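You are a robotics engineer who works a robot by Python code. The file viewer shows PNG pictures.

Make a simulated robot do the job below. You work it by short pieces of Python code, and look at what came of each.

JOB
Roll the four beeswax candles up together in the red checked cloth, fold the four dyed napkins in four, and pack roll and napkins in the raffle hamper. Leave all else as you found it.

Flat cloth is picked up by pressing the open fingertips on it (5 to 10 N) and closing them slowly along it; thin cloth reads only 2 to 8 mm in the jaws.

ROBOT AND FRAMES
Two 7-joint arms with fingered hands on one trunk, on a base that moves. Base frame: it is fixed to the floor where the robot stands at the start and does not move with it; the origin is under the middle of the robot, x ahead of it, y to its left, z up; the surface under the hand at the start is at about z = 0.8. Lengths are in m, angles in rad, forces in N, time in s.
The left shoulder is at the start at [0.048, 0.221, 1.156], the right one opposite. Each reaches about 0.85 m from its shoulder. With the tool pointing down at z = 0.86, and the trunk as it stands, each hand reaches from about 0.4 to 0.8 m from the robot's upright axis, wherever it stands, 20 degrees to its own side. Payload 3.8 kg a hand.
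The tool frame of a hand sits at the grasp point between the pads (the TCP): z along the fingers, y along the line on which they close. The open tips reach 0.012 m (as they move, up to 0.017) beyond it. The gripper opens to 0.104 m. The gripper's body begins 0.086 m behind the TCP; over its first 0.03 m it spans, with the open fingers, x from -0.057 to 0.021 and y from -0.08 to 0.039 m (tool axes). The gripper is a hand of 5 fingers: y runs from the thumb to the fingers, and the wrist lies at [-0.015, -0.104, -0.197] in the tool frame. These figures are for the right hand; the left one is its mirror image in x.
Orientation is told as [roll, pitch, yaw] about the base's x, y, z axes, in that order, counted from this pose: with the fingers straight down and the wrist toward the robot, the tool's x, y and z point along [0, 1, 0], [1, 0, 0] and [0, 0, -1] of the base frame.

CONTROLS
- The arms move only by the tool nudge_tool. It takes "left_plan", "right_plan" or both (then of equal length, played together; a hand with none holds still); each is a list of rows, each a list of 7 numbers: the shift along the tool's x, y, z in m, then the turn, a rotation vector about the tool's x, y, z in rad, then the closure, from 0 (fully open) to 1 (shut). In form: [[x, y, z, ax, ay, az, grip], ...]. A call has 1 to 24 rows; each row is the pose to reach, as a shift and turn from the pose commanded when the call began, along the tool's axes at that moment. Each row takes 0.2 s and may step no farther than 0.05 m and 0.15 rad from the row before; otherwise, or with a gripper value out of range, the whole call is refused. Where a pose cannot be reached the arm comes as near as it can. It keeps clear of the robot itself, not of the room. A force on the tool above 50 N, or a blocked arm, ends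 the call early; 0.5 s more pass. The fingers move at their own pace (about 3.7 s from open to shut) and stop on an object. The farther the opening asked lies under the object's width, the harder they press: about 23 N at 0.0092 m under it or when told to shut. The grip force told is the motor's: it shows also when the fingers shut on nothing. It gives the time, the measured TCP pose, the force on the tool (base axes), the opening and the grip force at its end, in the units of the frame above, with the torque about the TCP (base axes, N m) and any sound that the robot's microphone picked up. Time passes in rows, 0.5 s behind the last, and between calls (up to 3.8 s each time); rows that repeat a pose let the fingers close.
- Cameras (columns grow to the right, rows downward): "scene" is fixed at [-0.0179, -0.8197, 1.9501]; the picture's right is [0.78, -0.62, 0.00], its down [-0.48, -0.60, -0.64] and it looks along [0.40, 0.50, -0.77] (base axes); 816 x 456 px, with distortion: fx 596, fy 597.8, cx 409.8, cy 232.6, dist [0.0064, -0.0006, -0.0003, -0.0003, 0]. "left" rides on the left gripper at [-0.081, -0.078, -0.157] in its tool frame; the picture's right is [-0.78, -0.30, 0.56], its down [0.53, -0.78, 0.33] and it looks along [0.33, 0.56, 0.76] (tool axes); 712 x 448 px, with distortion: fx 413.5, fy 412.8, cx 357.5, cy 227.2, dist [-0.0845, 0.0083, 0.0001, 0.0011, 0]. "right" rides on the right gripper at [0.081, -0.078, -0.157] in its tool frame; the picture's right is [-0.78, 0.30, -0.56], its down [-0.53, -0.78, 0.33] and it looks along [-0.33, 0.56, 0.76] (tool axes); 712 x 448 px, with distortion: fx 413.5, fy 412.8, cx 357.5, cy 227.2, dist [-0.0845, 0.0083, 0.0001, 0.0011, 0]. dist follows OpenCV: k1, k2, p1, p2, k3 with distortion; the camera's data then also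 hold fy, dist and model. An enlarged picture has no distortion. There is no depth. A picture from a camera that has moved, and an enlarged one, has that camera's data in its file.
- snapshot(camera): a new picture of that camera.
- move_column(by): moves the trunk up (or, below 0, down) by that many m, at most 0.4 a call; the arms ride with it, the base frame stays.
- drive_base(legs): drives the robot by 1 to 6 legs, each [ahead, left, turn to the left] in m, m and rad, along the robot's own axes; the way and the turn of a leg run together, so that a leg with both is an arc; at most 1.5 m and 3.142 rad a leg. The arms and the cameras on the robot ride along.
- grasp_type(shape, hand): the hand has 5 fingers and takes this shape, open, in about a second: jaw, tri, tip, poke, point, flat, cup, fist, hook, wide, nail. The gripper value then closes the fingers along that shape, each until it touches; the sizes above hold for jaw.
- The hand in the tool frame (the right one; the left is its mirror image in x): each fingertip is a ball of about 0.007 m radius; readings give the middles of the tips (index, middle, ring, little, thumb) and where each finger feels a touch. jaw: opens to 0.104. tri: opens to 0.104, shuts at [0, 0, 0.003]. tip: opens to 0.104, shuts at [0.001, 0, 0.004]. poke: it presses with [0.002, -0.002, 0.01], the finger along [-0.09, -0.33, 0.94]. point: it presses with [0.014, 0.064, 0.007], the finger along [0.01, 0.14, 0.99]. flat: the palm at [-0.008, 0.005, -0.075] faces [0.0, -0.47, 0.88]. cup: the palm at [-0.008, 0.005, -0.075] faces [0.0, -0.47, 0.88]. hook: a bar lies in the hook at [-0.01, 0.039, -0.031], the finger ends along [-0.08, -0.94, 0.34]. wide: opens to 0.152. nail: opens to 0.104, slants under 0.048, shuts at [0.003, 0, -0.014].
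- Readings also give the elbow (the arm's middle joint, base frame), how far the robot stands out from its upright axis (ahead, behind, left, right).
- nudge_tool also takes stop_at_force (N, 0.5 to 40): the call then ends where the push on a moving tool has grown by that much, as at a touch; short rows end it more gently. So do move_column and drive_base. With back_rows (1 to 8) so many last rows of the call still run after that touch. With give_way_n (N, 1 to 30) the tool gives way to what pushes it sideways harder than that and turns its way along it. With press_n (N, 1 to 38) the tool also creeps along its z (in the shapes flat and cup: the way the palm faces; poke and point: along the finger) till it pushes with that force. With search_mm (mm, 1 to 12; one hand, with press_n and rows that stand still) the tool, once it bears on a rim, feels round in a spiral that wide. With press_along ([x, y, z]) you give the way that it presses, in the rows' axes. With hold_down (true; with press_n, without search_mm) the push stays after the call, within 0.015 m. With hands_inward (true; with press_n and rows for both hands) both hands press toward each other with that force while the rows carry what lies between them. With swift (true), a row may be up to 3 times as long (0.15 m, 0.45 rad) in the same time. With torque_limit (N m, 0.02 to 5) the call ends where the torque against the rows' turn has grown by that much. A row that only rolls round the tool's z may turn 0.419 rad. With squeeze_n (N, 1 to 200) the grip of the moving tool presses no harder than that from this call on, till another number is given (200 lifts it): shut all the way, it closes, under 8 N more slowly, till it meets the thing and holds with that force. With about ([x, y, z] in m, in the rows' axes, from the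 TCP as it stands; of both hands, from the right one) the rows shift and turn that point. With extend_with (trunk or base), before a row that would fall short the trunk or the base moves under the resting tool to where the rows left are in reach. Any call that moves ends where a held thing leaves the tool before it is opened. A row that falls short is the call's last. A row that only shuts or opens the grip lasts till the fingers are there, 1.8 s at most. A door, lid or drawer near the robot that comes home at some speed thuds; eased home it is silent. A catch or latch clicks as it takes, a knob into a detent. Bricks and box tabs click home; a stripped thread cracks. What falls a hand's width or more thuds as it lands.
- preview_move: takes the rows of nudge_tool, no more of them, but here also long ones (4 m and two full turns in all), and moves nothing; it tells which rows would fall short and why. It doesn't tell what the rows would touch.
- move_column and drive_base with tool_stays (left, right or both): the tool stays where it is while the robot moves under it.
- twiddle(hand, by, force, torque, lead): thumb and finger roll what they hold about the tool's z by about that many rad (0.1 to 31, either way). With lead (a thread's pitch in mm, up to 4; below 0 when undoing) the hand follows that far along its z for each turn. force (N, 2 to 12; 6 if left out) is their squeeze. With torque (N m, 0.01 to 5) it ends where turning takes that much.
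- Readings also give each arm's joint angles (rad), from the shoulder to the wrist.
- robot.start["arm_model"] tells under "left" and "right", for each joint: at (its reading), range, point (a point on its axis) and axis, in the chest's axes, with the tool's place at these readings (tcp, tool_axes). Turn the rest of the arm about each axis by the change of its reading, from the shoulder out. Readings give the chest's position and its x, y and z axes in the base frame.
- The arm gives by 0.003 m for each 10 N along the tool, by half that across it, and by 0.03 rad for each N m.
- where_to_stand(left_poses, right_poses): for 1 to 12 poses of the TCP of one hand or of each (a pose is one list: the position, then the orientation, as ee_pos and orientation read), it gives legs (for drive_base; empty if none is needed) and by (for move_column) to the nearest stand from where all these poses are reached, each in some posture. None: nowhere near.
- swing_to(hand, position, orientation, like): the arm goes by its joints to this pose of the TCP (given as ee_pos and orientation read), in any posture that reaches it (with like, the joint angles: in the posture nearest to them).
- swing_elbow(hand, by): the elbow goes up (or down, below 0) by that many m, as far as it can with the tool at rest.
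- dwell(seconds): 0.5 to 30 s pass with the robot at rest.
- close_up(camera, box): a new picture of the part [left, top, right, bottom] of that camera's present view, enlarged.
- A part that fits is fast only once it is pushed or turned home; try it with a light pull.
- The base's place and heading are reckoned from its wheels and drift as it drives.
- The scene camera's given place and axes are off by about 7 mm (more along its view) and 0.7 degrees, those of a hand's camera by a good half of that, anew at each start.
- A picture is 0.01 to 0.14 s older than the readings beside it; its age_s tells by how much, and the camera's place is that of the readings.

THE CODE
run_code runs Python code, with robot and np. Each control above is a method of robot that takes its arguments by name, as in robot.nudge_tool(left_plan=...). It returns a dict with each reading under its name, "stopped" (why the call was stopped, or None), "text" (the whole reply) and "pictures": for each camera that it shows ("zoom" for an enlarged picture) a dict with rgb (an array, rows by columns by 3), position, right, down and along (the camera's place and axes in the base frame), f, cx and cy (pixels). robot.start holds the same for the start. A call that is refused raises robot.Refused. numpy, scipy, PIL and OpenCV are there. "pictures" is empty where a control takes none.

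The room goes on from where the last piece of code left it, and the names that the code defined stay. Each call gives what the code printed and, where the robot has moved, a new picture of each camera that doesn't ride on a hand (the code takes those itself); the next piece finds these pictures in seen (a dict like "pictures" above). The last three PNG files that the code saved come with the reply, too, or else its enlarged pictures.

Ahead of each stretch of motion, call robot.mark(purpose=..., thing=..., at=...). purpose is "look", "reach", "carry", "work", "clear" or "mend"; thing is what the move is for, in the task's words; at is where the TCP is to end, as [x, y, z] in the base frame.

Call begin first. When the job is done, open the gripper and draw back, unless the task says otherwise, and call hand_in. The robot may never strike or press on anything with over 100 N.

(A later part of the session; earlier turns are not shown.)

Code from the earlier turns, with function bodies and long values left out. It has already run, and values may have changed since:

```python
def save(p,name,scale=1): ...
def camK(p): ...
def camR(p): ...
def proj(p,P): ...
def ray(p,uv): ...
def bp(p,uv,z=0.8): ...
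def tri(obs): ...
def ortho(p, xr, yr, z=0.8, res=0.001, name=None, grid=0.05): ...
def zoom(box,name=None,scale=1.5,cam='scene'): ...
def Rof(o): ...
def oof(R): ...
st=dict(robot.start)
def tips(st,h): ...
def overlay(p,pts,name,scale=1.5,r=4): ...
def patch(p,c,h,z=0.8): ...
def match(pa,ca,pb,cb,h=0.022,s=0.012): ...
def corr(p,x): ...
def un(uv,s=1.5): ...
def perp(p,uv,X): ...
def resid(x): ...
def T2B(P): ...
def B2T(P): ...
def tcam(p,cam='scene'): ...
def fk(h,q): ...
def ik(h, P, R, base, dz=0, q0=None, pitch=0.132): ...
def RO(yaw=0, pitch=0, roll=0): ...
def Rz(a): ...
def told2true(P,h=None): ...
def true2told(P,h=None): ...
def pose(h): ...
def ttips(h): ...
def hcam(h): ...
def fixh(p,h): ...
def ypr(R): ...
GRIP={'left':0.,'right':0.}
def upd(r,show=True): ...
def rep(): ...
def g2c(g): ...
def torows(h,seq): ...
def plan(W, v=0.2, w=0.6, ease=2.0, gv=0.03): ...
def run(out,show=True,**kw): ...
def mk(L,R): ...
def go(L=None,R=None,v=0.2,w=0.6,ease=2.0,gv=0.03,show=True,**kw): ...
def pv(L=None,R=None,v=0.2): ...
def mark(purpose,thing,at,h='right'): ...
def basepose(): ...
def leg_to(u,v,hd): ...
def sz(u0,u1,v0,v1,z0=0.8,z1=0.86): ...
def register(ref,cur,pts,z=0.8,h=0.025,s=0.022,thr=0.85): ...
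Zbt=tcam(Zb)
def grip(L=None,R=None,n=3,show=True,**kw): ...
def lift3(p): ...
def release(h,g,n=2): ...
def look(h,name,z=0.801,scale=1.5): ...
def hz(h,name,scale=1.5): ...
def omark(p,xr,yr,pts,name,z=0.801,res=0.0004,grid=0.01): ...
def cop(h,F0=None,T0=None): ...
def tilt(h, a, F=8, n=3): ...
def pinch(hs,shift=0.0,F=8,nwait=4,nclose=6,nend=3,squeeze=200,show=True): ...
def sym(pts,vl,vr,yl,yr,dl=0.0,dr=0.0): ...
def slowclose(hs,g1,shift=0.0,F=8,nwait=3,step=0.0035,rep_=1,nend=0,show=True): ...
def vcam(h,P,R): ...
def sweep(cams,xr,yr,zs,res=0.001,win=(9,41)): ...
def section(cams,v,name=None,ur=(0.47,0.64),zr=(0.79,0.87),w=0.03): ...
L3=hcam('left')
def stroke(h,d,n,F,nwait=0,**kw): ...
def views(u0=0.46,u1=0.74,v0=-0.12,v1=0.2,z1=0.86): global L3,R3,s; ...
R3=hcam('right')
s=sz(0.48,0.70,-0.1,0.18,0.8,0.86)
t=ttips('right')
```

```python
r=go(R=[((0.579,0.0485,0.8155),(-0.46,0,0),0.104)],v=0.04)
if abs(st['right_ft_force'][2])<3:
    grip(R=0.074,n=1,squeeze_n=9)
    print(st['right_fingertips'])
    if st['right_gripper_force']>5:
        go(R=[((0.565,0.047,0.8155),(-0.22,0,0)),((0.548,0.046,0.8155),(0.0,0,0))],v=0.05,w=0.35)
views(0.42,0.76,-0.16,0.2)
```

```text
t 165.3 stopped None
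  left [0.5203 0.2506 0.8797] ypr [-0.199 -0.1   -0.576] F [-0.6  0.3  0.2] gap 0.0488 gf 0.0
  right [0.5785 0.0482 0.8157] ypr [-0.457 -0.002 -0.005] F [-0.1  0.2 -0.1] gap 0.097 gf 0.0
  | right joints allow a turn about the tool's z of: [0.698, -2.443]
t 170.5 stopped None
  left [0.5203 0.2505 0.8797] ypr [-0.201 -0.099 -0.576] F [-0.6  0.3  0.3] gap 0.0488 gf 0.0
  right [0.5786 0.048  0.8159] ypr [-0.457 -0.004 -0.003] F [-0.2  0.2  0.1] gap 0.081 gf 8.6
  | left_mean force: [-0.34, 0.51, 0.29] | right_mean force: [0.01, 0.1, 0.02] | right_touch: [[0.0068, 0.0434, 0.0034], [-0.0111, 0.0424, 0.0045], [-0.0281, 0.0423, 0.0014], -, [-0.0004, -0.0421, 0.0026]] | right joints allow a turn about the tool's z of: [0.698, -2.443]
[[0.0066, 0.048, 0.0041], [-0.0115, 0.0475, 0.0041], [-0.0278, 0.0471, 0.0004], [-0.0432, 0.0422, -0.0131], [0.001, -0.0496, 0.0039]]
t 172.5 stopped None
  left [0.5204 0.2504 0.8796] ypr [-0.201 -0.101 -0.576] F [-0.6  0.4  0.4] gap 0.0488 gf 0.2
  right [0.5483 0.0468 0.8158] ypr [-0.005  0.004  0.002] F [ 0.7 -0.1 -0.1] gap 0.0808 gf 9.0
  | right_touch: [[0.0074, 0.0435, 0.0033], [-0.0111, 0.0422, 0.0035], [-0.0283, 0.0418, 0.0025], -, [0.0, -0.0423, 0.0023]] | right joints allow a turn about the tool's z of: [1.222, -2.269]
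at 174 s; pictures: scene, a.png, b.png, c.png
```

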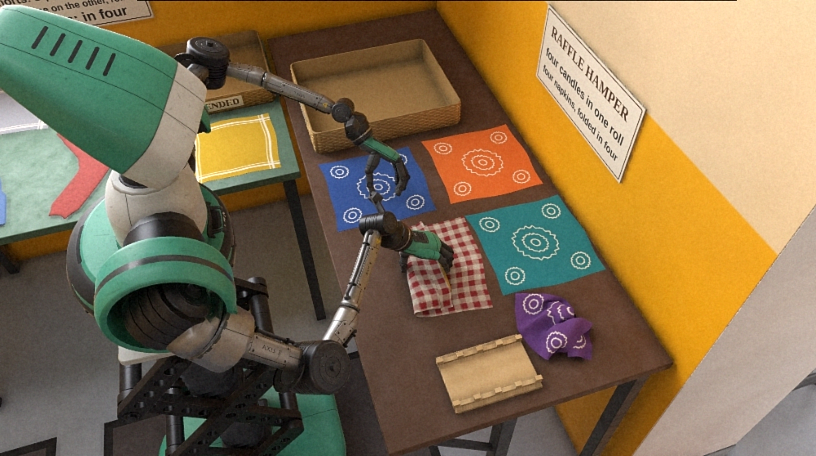

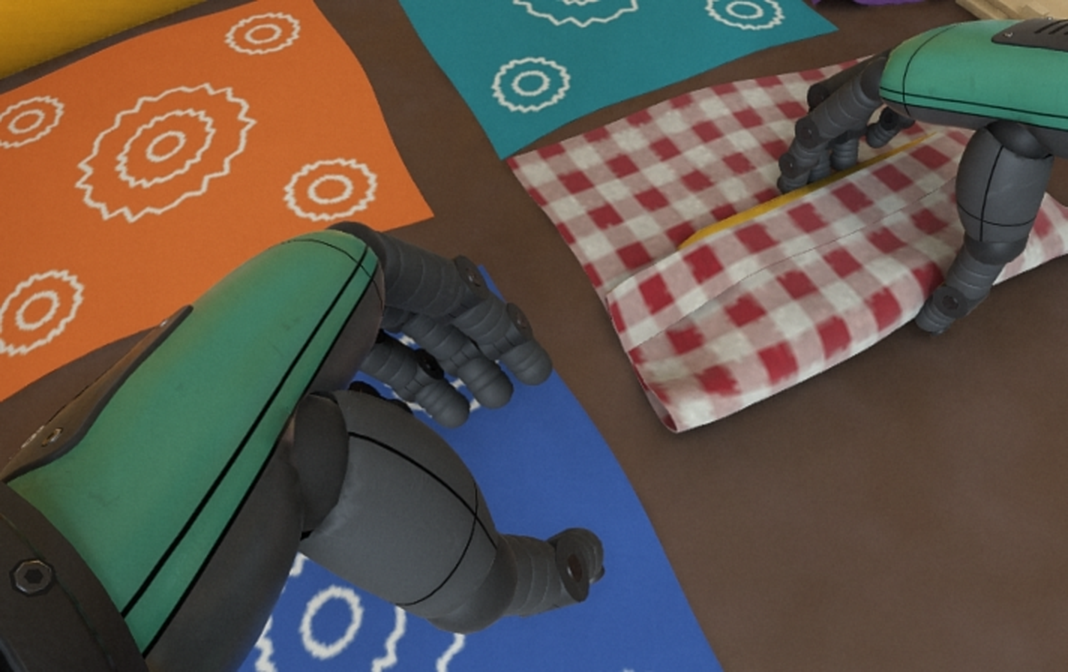

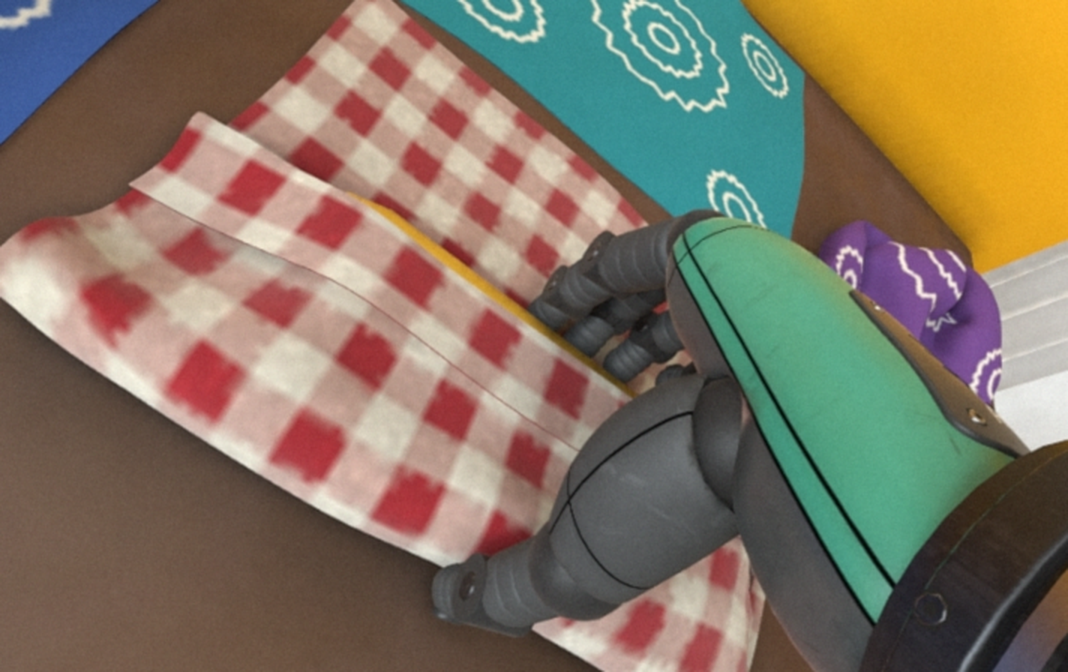

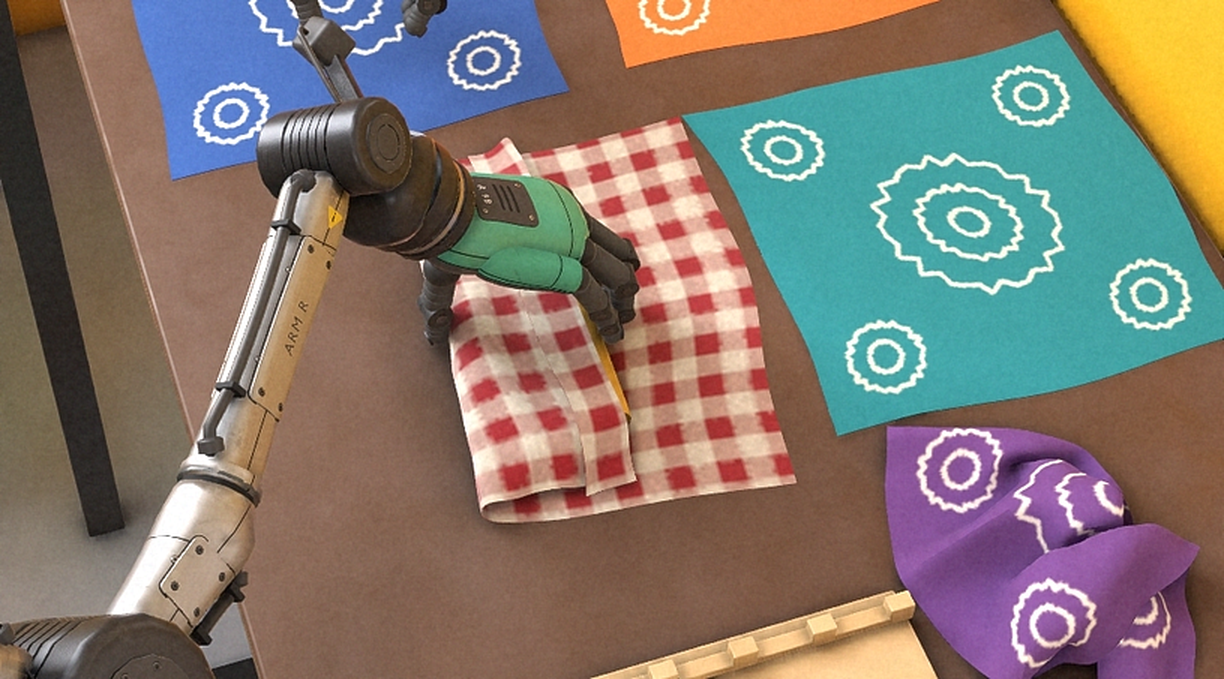

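```python
mark('mend','candles in the red checked cloth',(0.443,0.046,0.816))
b=basepose();print(b)
upd(robot.drive_base(legs=[[-0.105,0,0]]));print(basepose())
views(0.34,0.66,-0.16,0.2)
print(register(Zbt,L3,[(0.43,0.267),(0.60,0.26),(0.39,0.225),(0.64,0.225),(0.755,0.127),(0.74,0.267)]))
ortho(s,(0.32,0.66),(-0.16,0.22),z=0.801,res=0.0005,name='b.png',grid=0.02)
```

```text
[ 0.0396  0.0216 -0.0102]
t 177.9 stopped None
  left [0.4129 0.2509 0.8799] ypr [-0.201 -0.099 -0.576] F [-0.7  0.6  0.5] gap 0.0488 gf 0.0
  right [0.4408 0.0469 0.8152] ypr [-0.008  0.004  0.   ] F [0.6 0.2 0. ] gap 0.0803 gf 8.8
  | right_touch: [[0.0074, 0.0428, 0.0035], [-0.0115, 0.0419, 0.0035], [-0.027, 0.042, 0.002], -, [-0.0001, -0.0418, 0.002]]
[-0.067   0.0234 -0.0062]
[[ 0.64    0.225   0.0065 -0.001   0.974 ]
 [ 0.74    0.267   0.0095  0.0005  0.9567]]
at 179 s; pictures: scene, a.png, c.png, b.png
```

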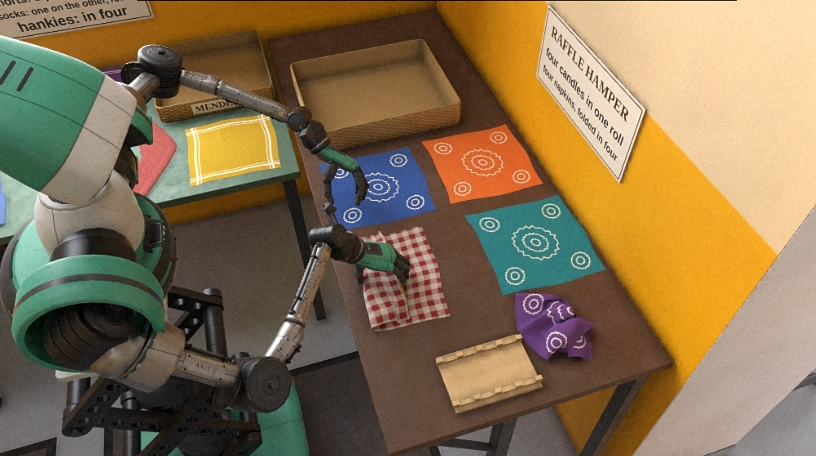

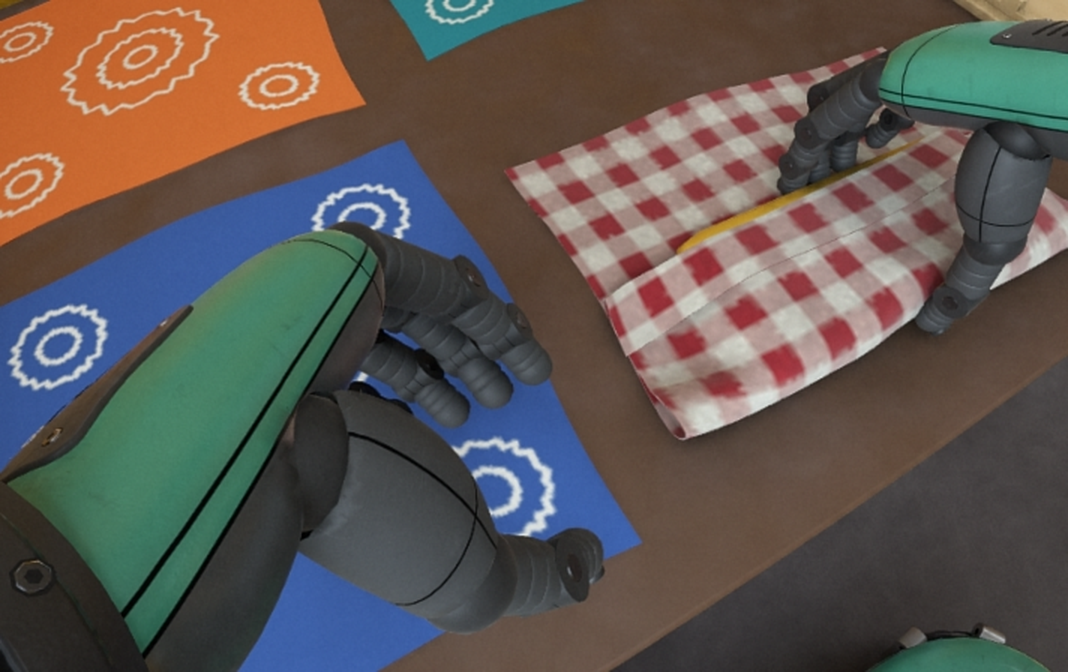

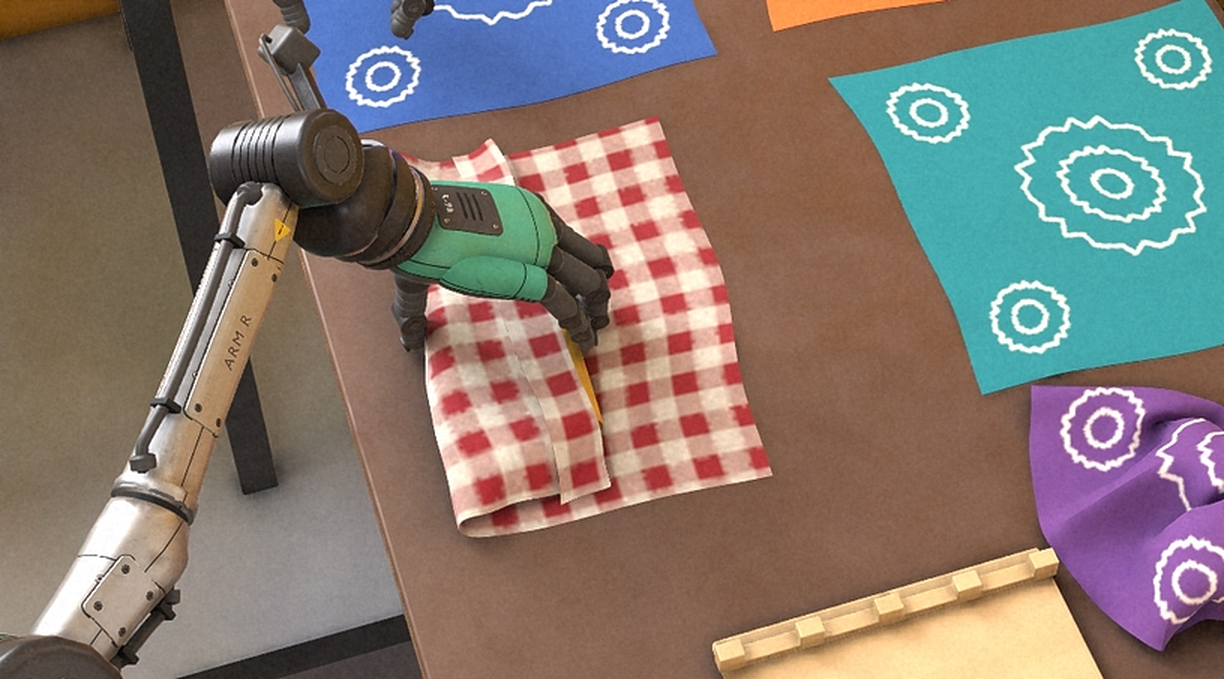

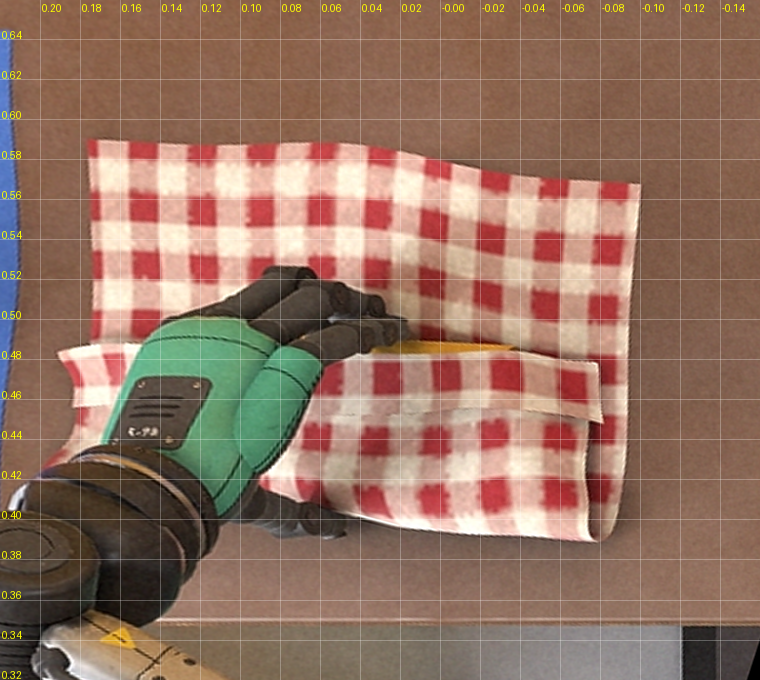

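```python
release('right',0.094,1)
go(R=[((0.441,0.047,0.842),(0,0.02,0),0.092),((0.441,0.047,0.843),(0,0.04,0),0.05),((0.441,0.047,0.838),(0,0.04,0),0.05)],v=0.05,gv=0.026)
F0,T0=st['right_ft_force'],st['right_torque']
grip(R=0.05,n=6,press_n=4)
print(cop('right',F0,T0))
hz('right','a.png');save(hcam('left'),'b.png',1.5)
```

```text
t 185.2 stopped None
  left [0.4134 0.2509 0.8795] ypr [-0.201 -0.101 -0.576] F [-0.6  0.6  0.4] gap 0.0488 gf 0.1
  right [0.4408 0.0473 0.8377] ypr [-0.001  0.04  -0.002] F [-0.1  0.4 -0.2] gap 0.0495 gf 0.0
  | right joints allow a turn about the tool's z of: [1.222, -2.443]
t 186.8 stopped None
  left [0.4131 0.2508 0.8796] ypr [-0.201 -0.099 -0.576] F [-0.4  0.6  0.3] gap 0.0488 gf 0.0
  right [0.4406 0.047  0.8327] ypr [-0.002  0.036 -0.002] F [-0.7  0.4  2.5] gap 0.05 gf 0.1
  | left_mean force: [-0.22, 0.71, 0.38] | right_mean force: [-0.3, 0.41, 1.83] | right joints allow a turn about the tool's z of: [1.222, -2.443]
('F', array([ 0. , -0.4, -2.7]), 'cop x,y', np.float64(-0.0001), np.float64(-0.0296))
at 187 s; pictures: scene, a.png, b.png
```

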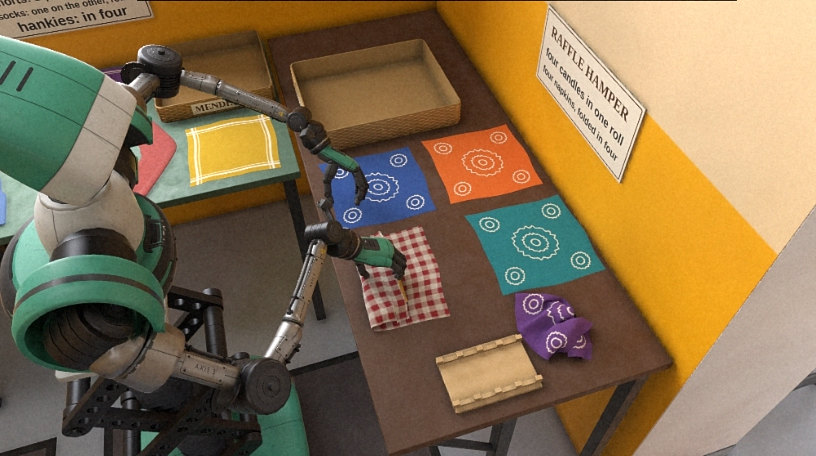

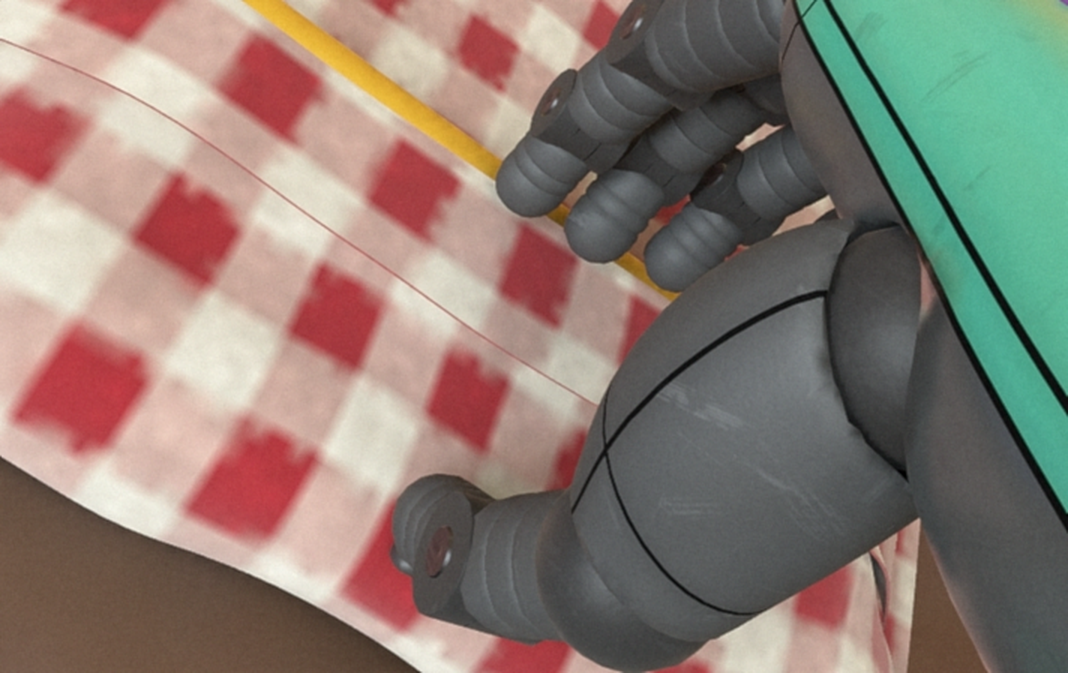

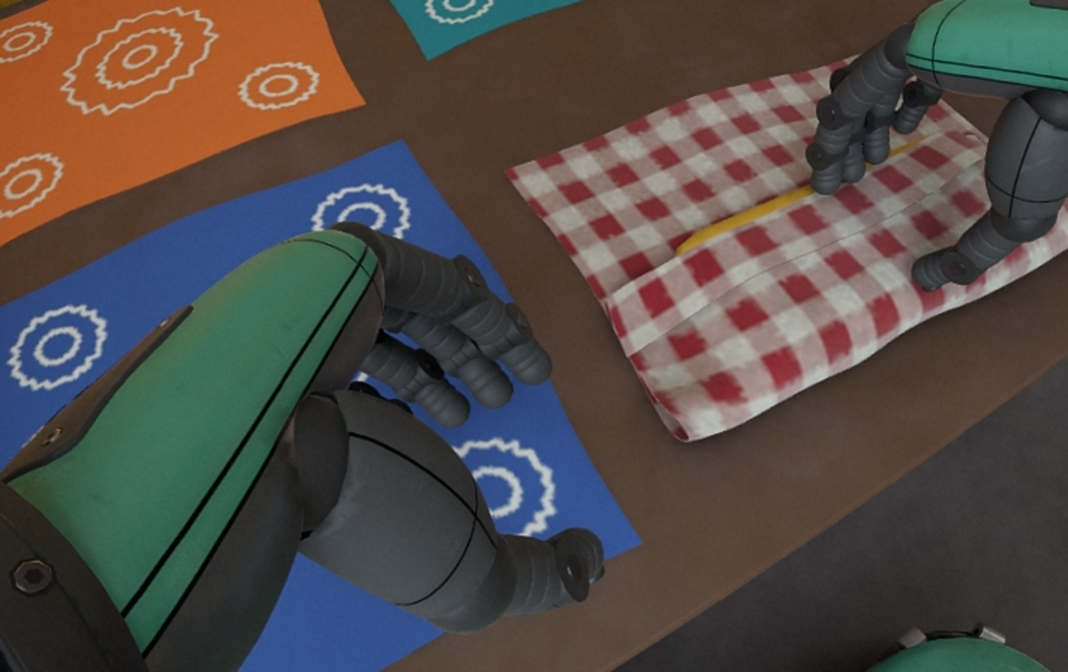

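```python
tilt('right',-0.045,F=4,n=4)
c=cop('right',F0,T0);print(c)
if c[-1]>-0.02:
    slowclose(('right',),0.018,shift=-0.004,F=4,nwait=0,rep_=2)
    print(cop('right',F0,T0))
hz('right','a.png');save(hcam('left'),'b.png',1.5)
```

```text
t 187.8 stopped None
  left [0.413  0.2509 0.8797] ypr [-0.201 -0.099 -0.576] F [-0.4  0.6  0.4] gap 0.0488 gf 0.1
  right [0.4409 0.047  0.8325] ypr [-0.002 -0.004  0.003] F [-0.4  0.   3.9] gap 0.0495 gf 0.1
  | left_mean force: [-0.19, 0.65, 0.39] | right_mean force: [-0.13, 0.24, 3.67] | right joints allow a turn about the tool's z of: [1.222, -2.269]
('F', array([-0.3, -0.3, -4.1]), 'cop x,y', np.float64(-0.0088), np.float64(0.0098))
t 190.5 stopped stopped in row 6 (right hand): the held thing left the tool; the commanded pose is now the measured one
  left [0.4132 0.2511 0.8797] ypr [-0.201 -0.099 -0.576] F [-0.4  0.6  0.3] gap 0.0488 gf 0.1
  right [0.4402 0.0472 0.8322] ypr [-0.002 -0.005  0.003] F [0.7 0.8 2.8] gap 0.038 gf 0.0
  | right joints allow a turn about the tool's z of: [1.222, -2.269] | stopped in row 6 (right hand): the held thing left the tool; the commanded pose is now the measured one
('F', array([ 0.4,  0.8, -3. ]), 'cop x,y', np.float64(-0.0079), np.float64(-0.029))
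at 191 s; pictures: scene, a.png, b.png
```

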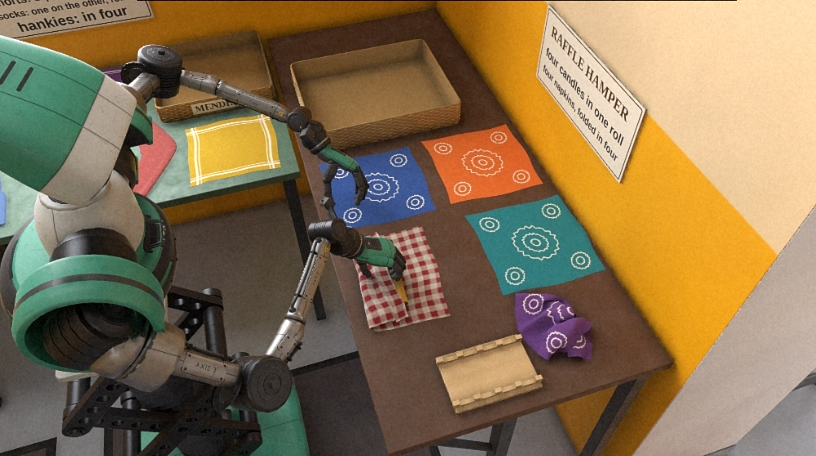

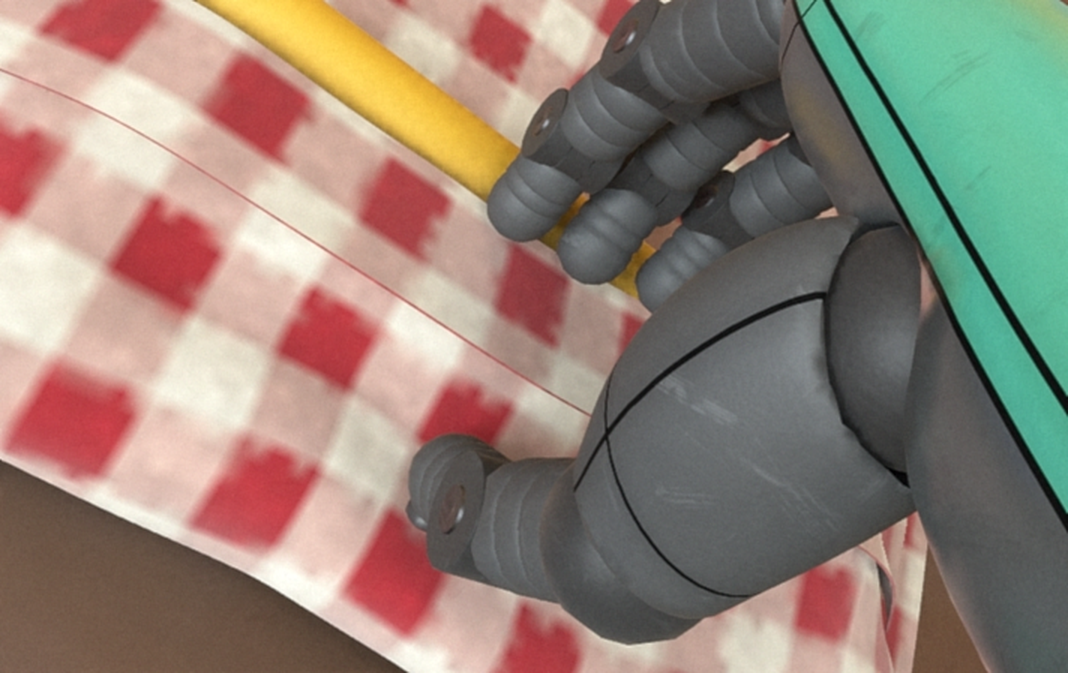

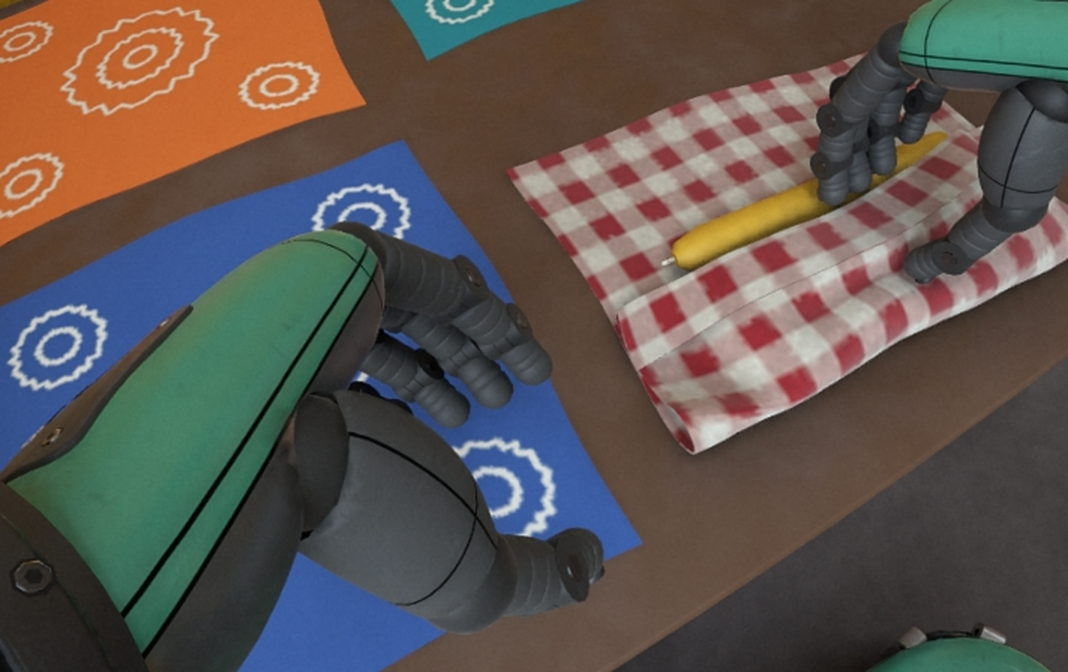

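```python
GRIP['right']=g2c(0.038)
tilt('right',-0.06,F=4,n=3)
print(cop('right',F0,T0))
slowclose(('right',),0.016,shift=-0.008,F=4,nwait=0,rep_=1)
print(cop('right',F0,T0))
hz('right','a.png');save(hcam('left'),'b.png',1.5)
```

```text
t 192.1 stopped None
  left [0.4132 0.2509 0.8797] ypr [-0.201 -0.099 -0.576] F [-0.3  0.5  0.4] gap 0.0488 gf 0.0
  right [0.4405 0.0469 0.8303] ypr [-0.001 -0.068 -0.002] F [-0.3  0.1  2.1] gap 0.0385 gf 0.1
  | left_mean force: [-0.2, 0.6, 0.38] | right_mean force: [0.0, 0.36, 0.92] | right joints allow a turn about the tool's z of: [1.222, -2.094]
('F', array([-0.3, -0.3, -2.3]), 'cop x,y', np.float64(-0.0021), np.float64(-0.0069))
t 193.8 stopped None
  left [0.4131 0.2508 0.8796] ypr [-0.201 -0.099 -0.576] F [-0.3  0.5  0.4] gap 0.0488 gf 0.1
  right [0.4326 0.0465 0.8311] ypr [-0.003 -0.063  0.002] F [1.9 0.1 6. ] gap 0.0143 gf 2.6
  | right_touch: [[0.01, 0.0115, 0.0115], [-0.0097, 0.0094, 0.0102], -, -, -] | right joints allow a turn about the tool's z of: [1.222, -2.269]
('F', array([-0.3,  1.6, -6.3]), 'cop x,y', np.float64(-0.0042), np.float64(0.0074))
at 194 s; pictures: scene, a.png, b.png
```

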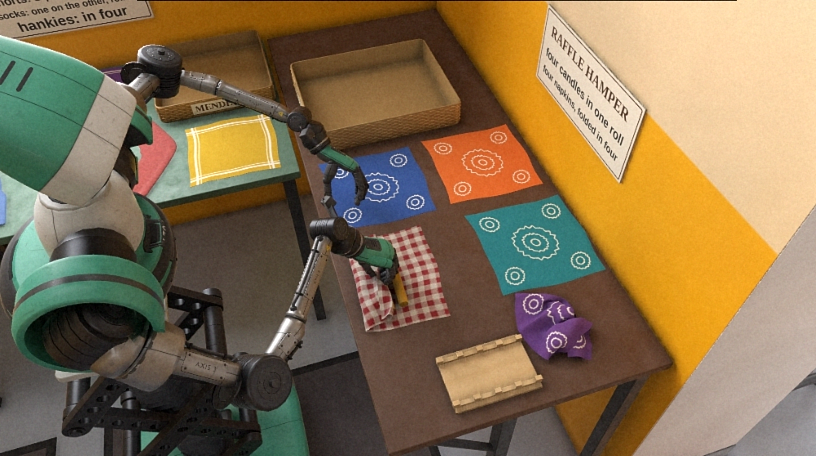

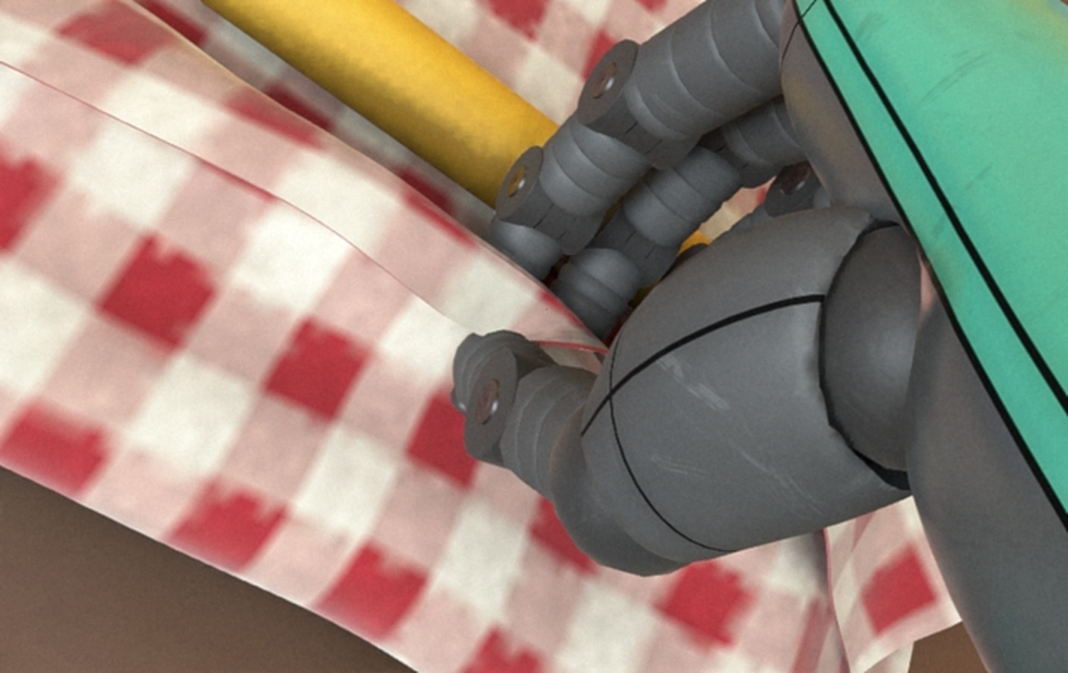

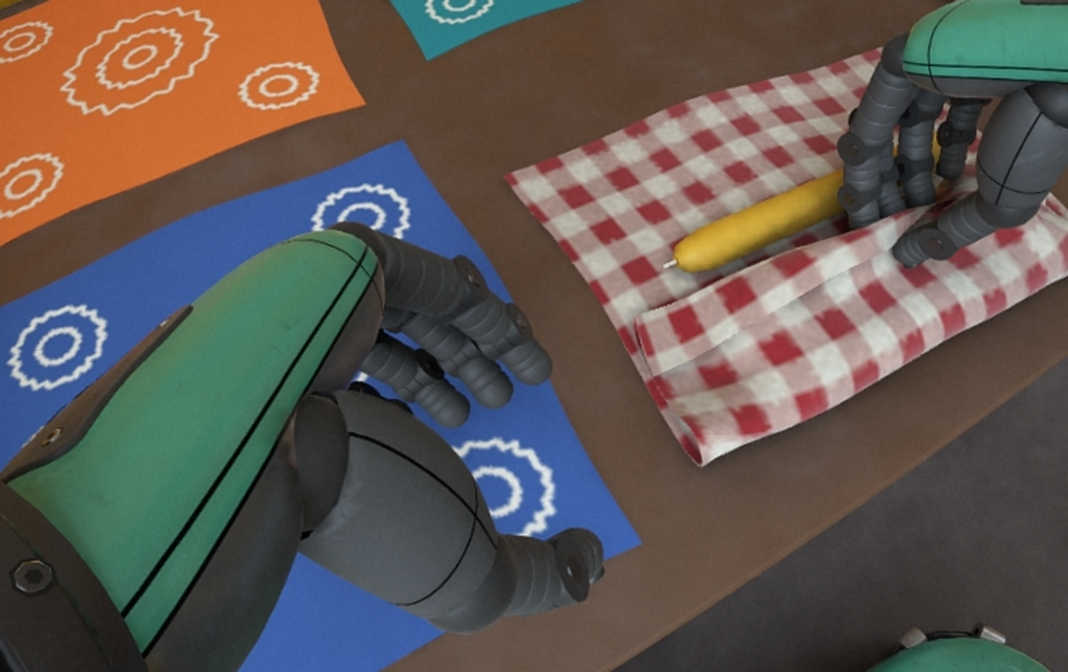

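```python
p,R=pose('right')
go(R=[((0.4385,0.0465,0.8325),None,0.0)],gv=0.02,squeeze_n=200,show=False)
grip(R=0.0,n=2)
if st['right_finger_gap']>0.002:
    go(R=[((0.432,0.0465,0.85),(0,0,0)),((0.415,0.0465,0.868),(0,0.05,0))],v=0.06)
views(0.32,0.62,-0.14,0.2)
```

```text
t 197.1 stopped None
  left [0.4131 0.251  0.8797] ypr [-0.201 -0.099 -0.576] F [-0.3  0.4  0.5] gap 0.0488 gf 0.0
  right [0.4381 0.0471 0.832 ] ypr [-0.002 -0.064 -0.002] F [0.2 0.5 4.1] gap 0.005 gf 22.6
  | left_mean force: [-0.11, 0.53, 0.49] | right_mean force: [0.57, 0.23, 3.57] | right_touch: [-, [-0.0083, 0.007, 0.0118], -, -, -] | right joints allow a turn about the tool's z of: [1.222, -2.269]
t 198.6 stopped None
  left [0.4134 0.2509 0.8795] ypr [-0.201 -0.099 -0.576] F [-0.2  0.5  0.5] gap 0.0488 gf 0.0
  right [0.4148 0.0456 0.8656] ypr [-0.001  0.044  0.002] F [-0.1  0.2 -0.5] gap 0.0032 gf 22.9
  | right joints allow a turn about the tool's z of: [1.047, -3.142]
at 199 s; pictures: scene, a.png, b.png, c.png
```

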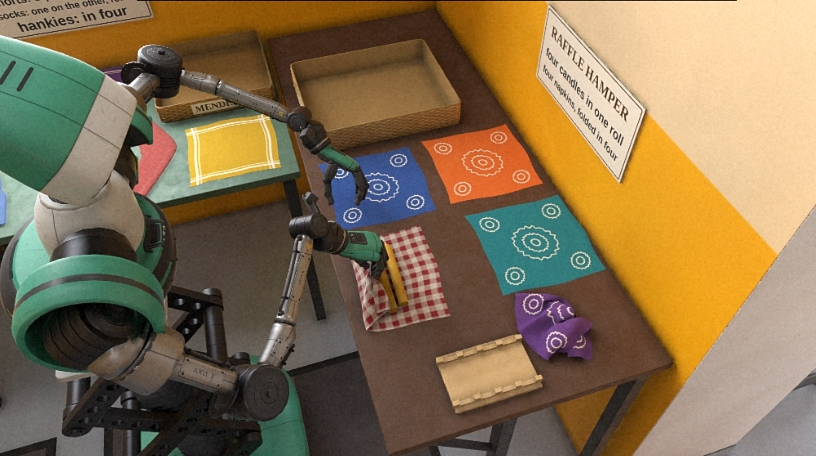

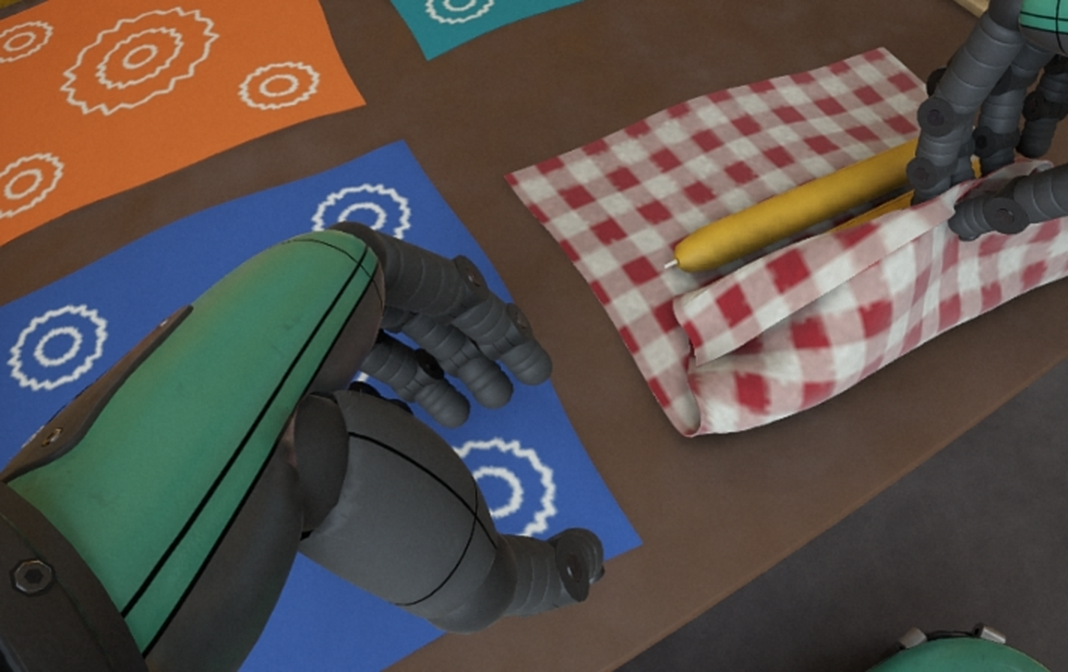

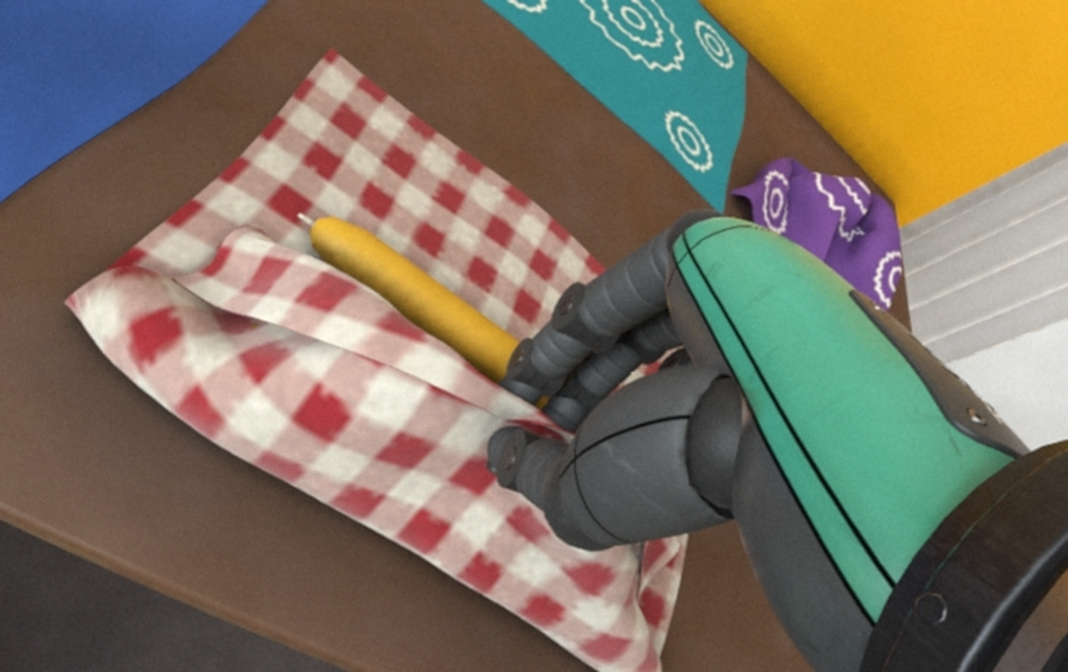

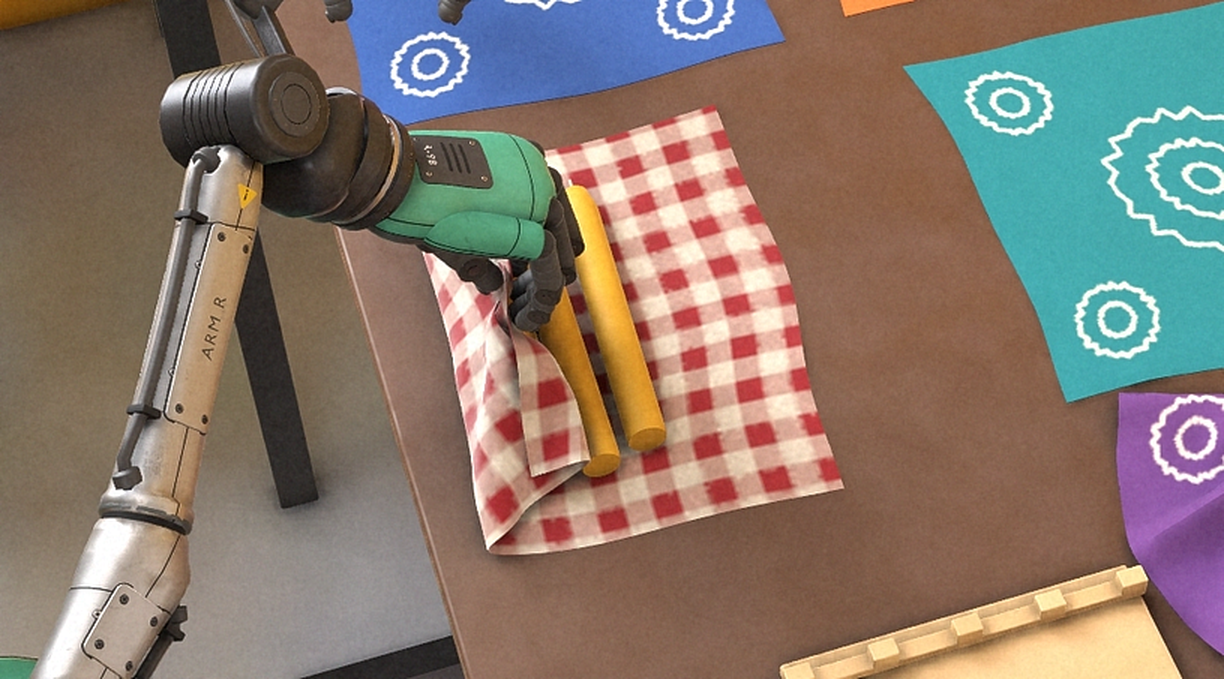

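```python
Rw=[((0.39,0.0465,0.884),(0,0.08,0)),((0.35,0.0465,0.876),(0,0.12,0)),((0.325,0.0465,0.85),(0,0.15,0)),((0.314,0.0465,0.822),(0,0.15,0))]
pv(R=Rw)
go(R=Rw,v=0.06)
views(0.28,0.62,-0.14,0.2)
```

```text
5 rows; every row is in reach
right fingertips at the last pose, as now bent (base frame): [[0.324, -0.062, 0.817], [0.317, -0.078, 0.816], [0.306, -0.092, 0.82], [0.301, -0.106, 0.832], [0.308, -0.062, 0.817]]
t 201.5 stopped None
  left [0.4135 0.251  0.8794] ypr [-0.201 -0.101 -0.576] F [-0.2  0.6  0.6] gap 0.0488 gf 0.0
  right [0.3141 0.0467 0.8221] ypr [-0.     0.148  0.   ] F [ 0.9  0.2 -0.3] gap 0.0032 gf 23.4
  | right joints allow a turn about the tool's z of: [1.047, -4.538]
at 203 s; pictures: scene, a.png, b.png, c.png
```

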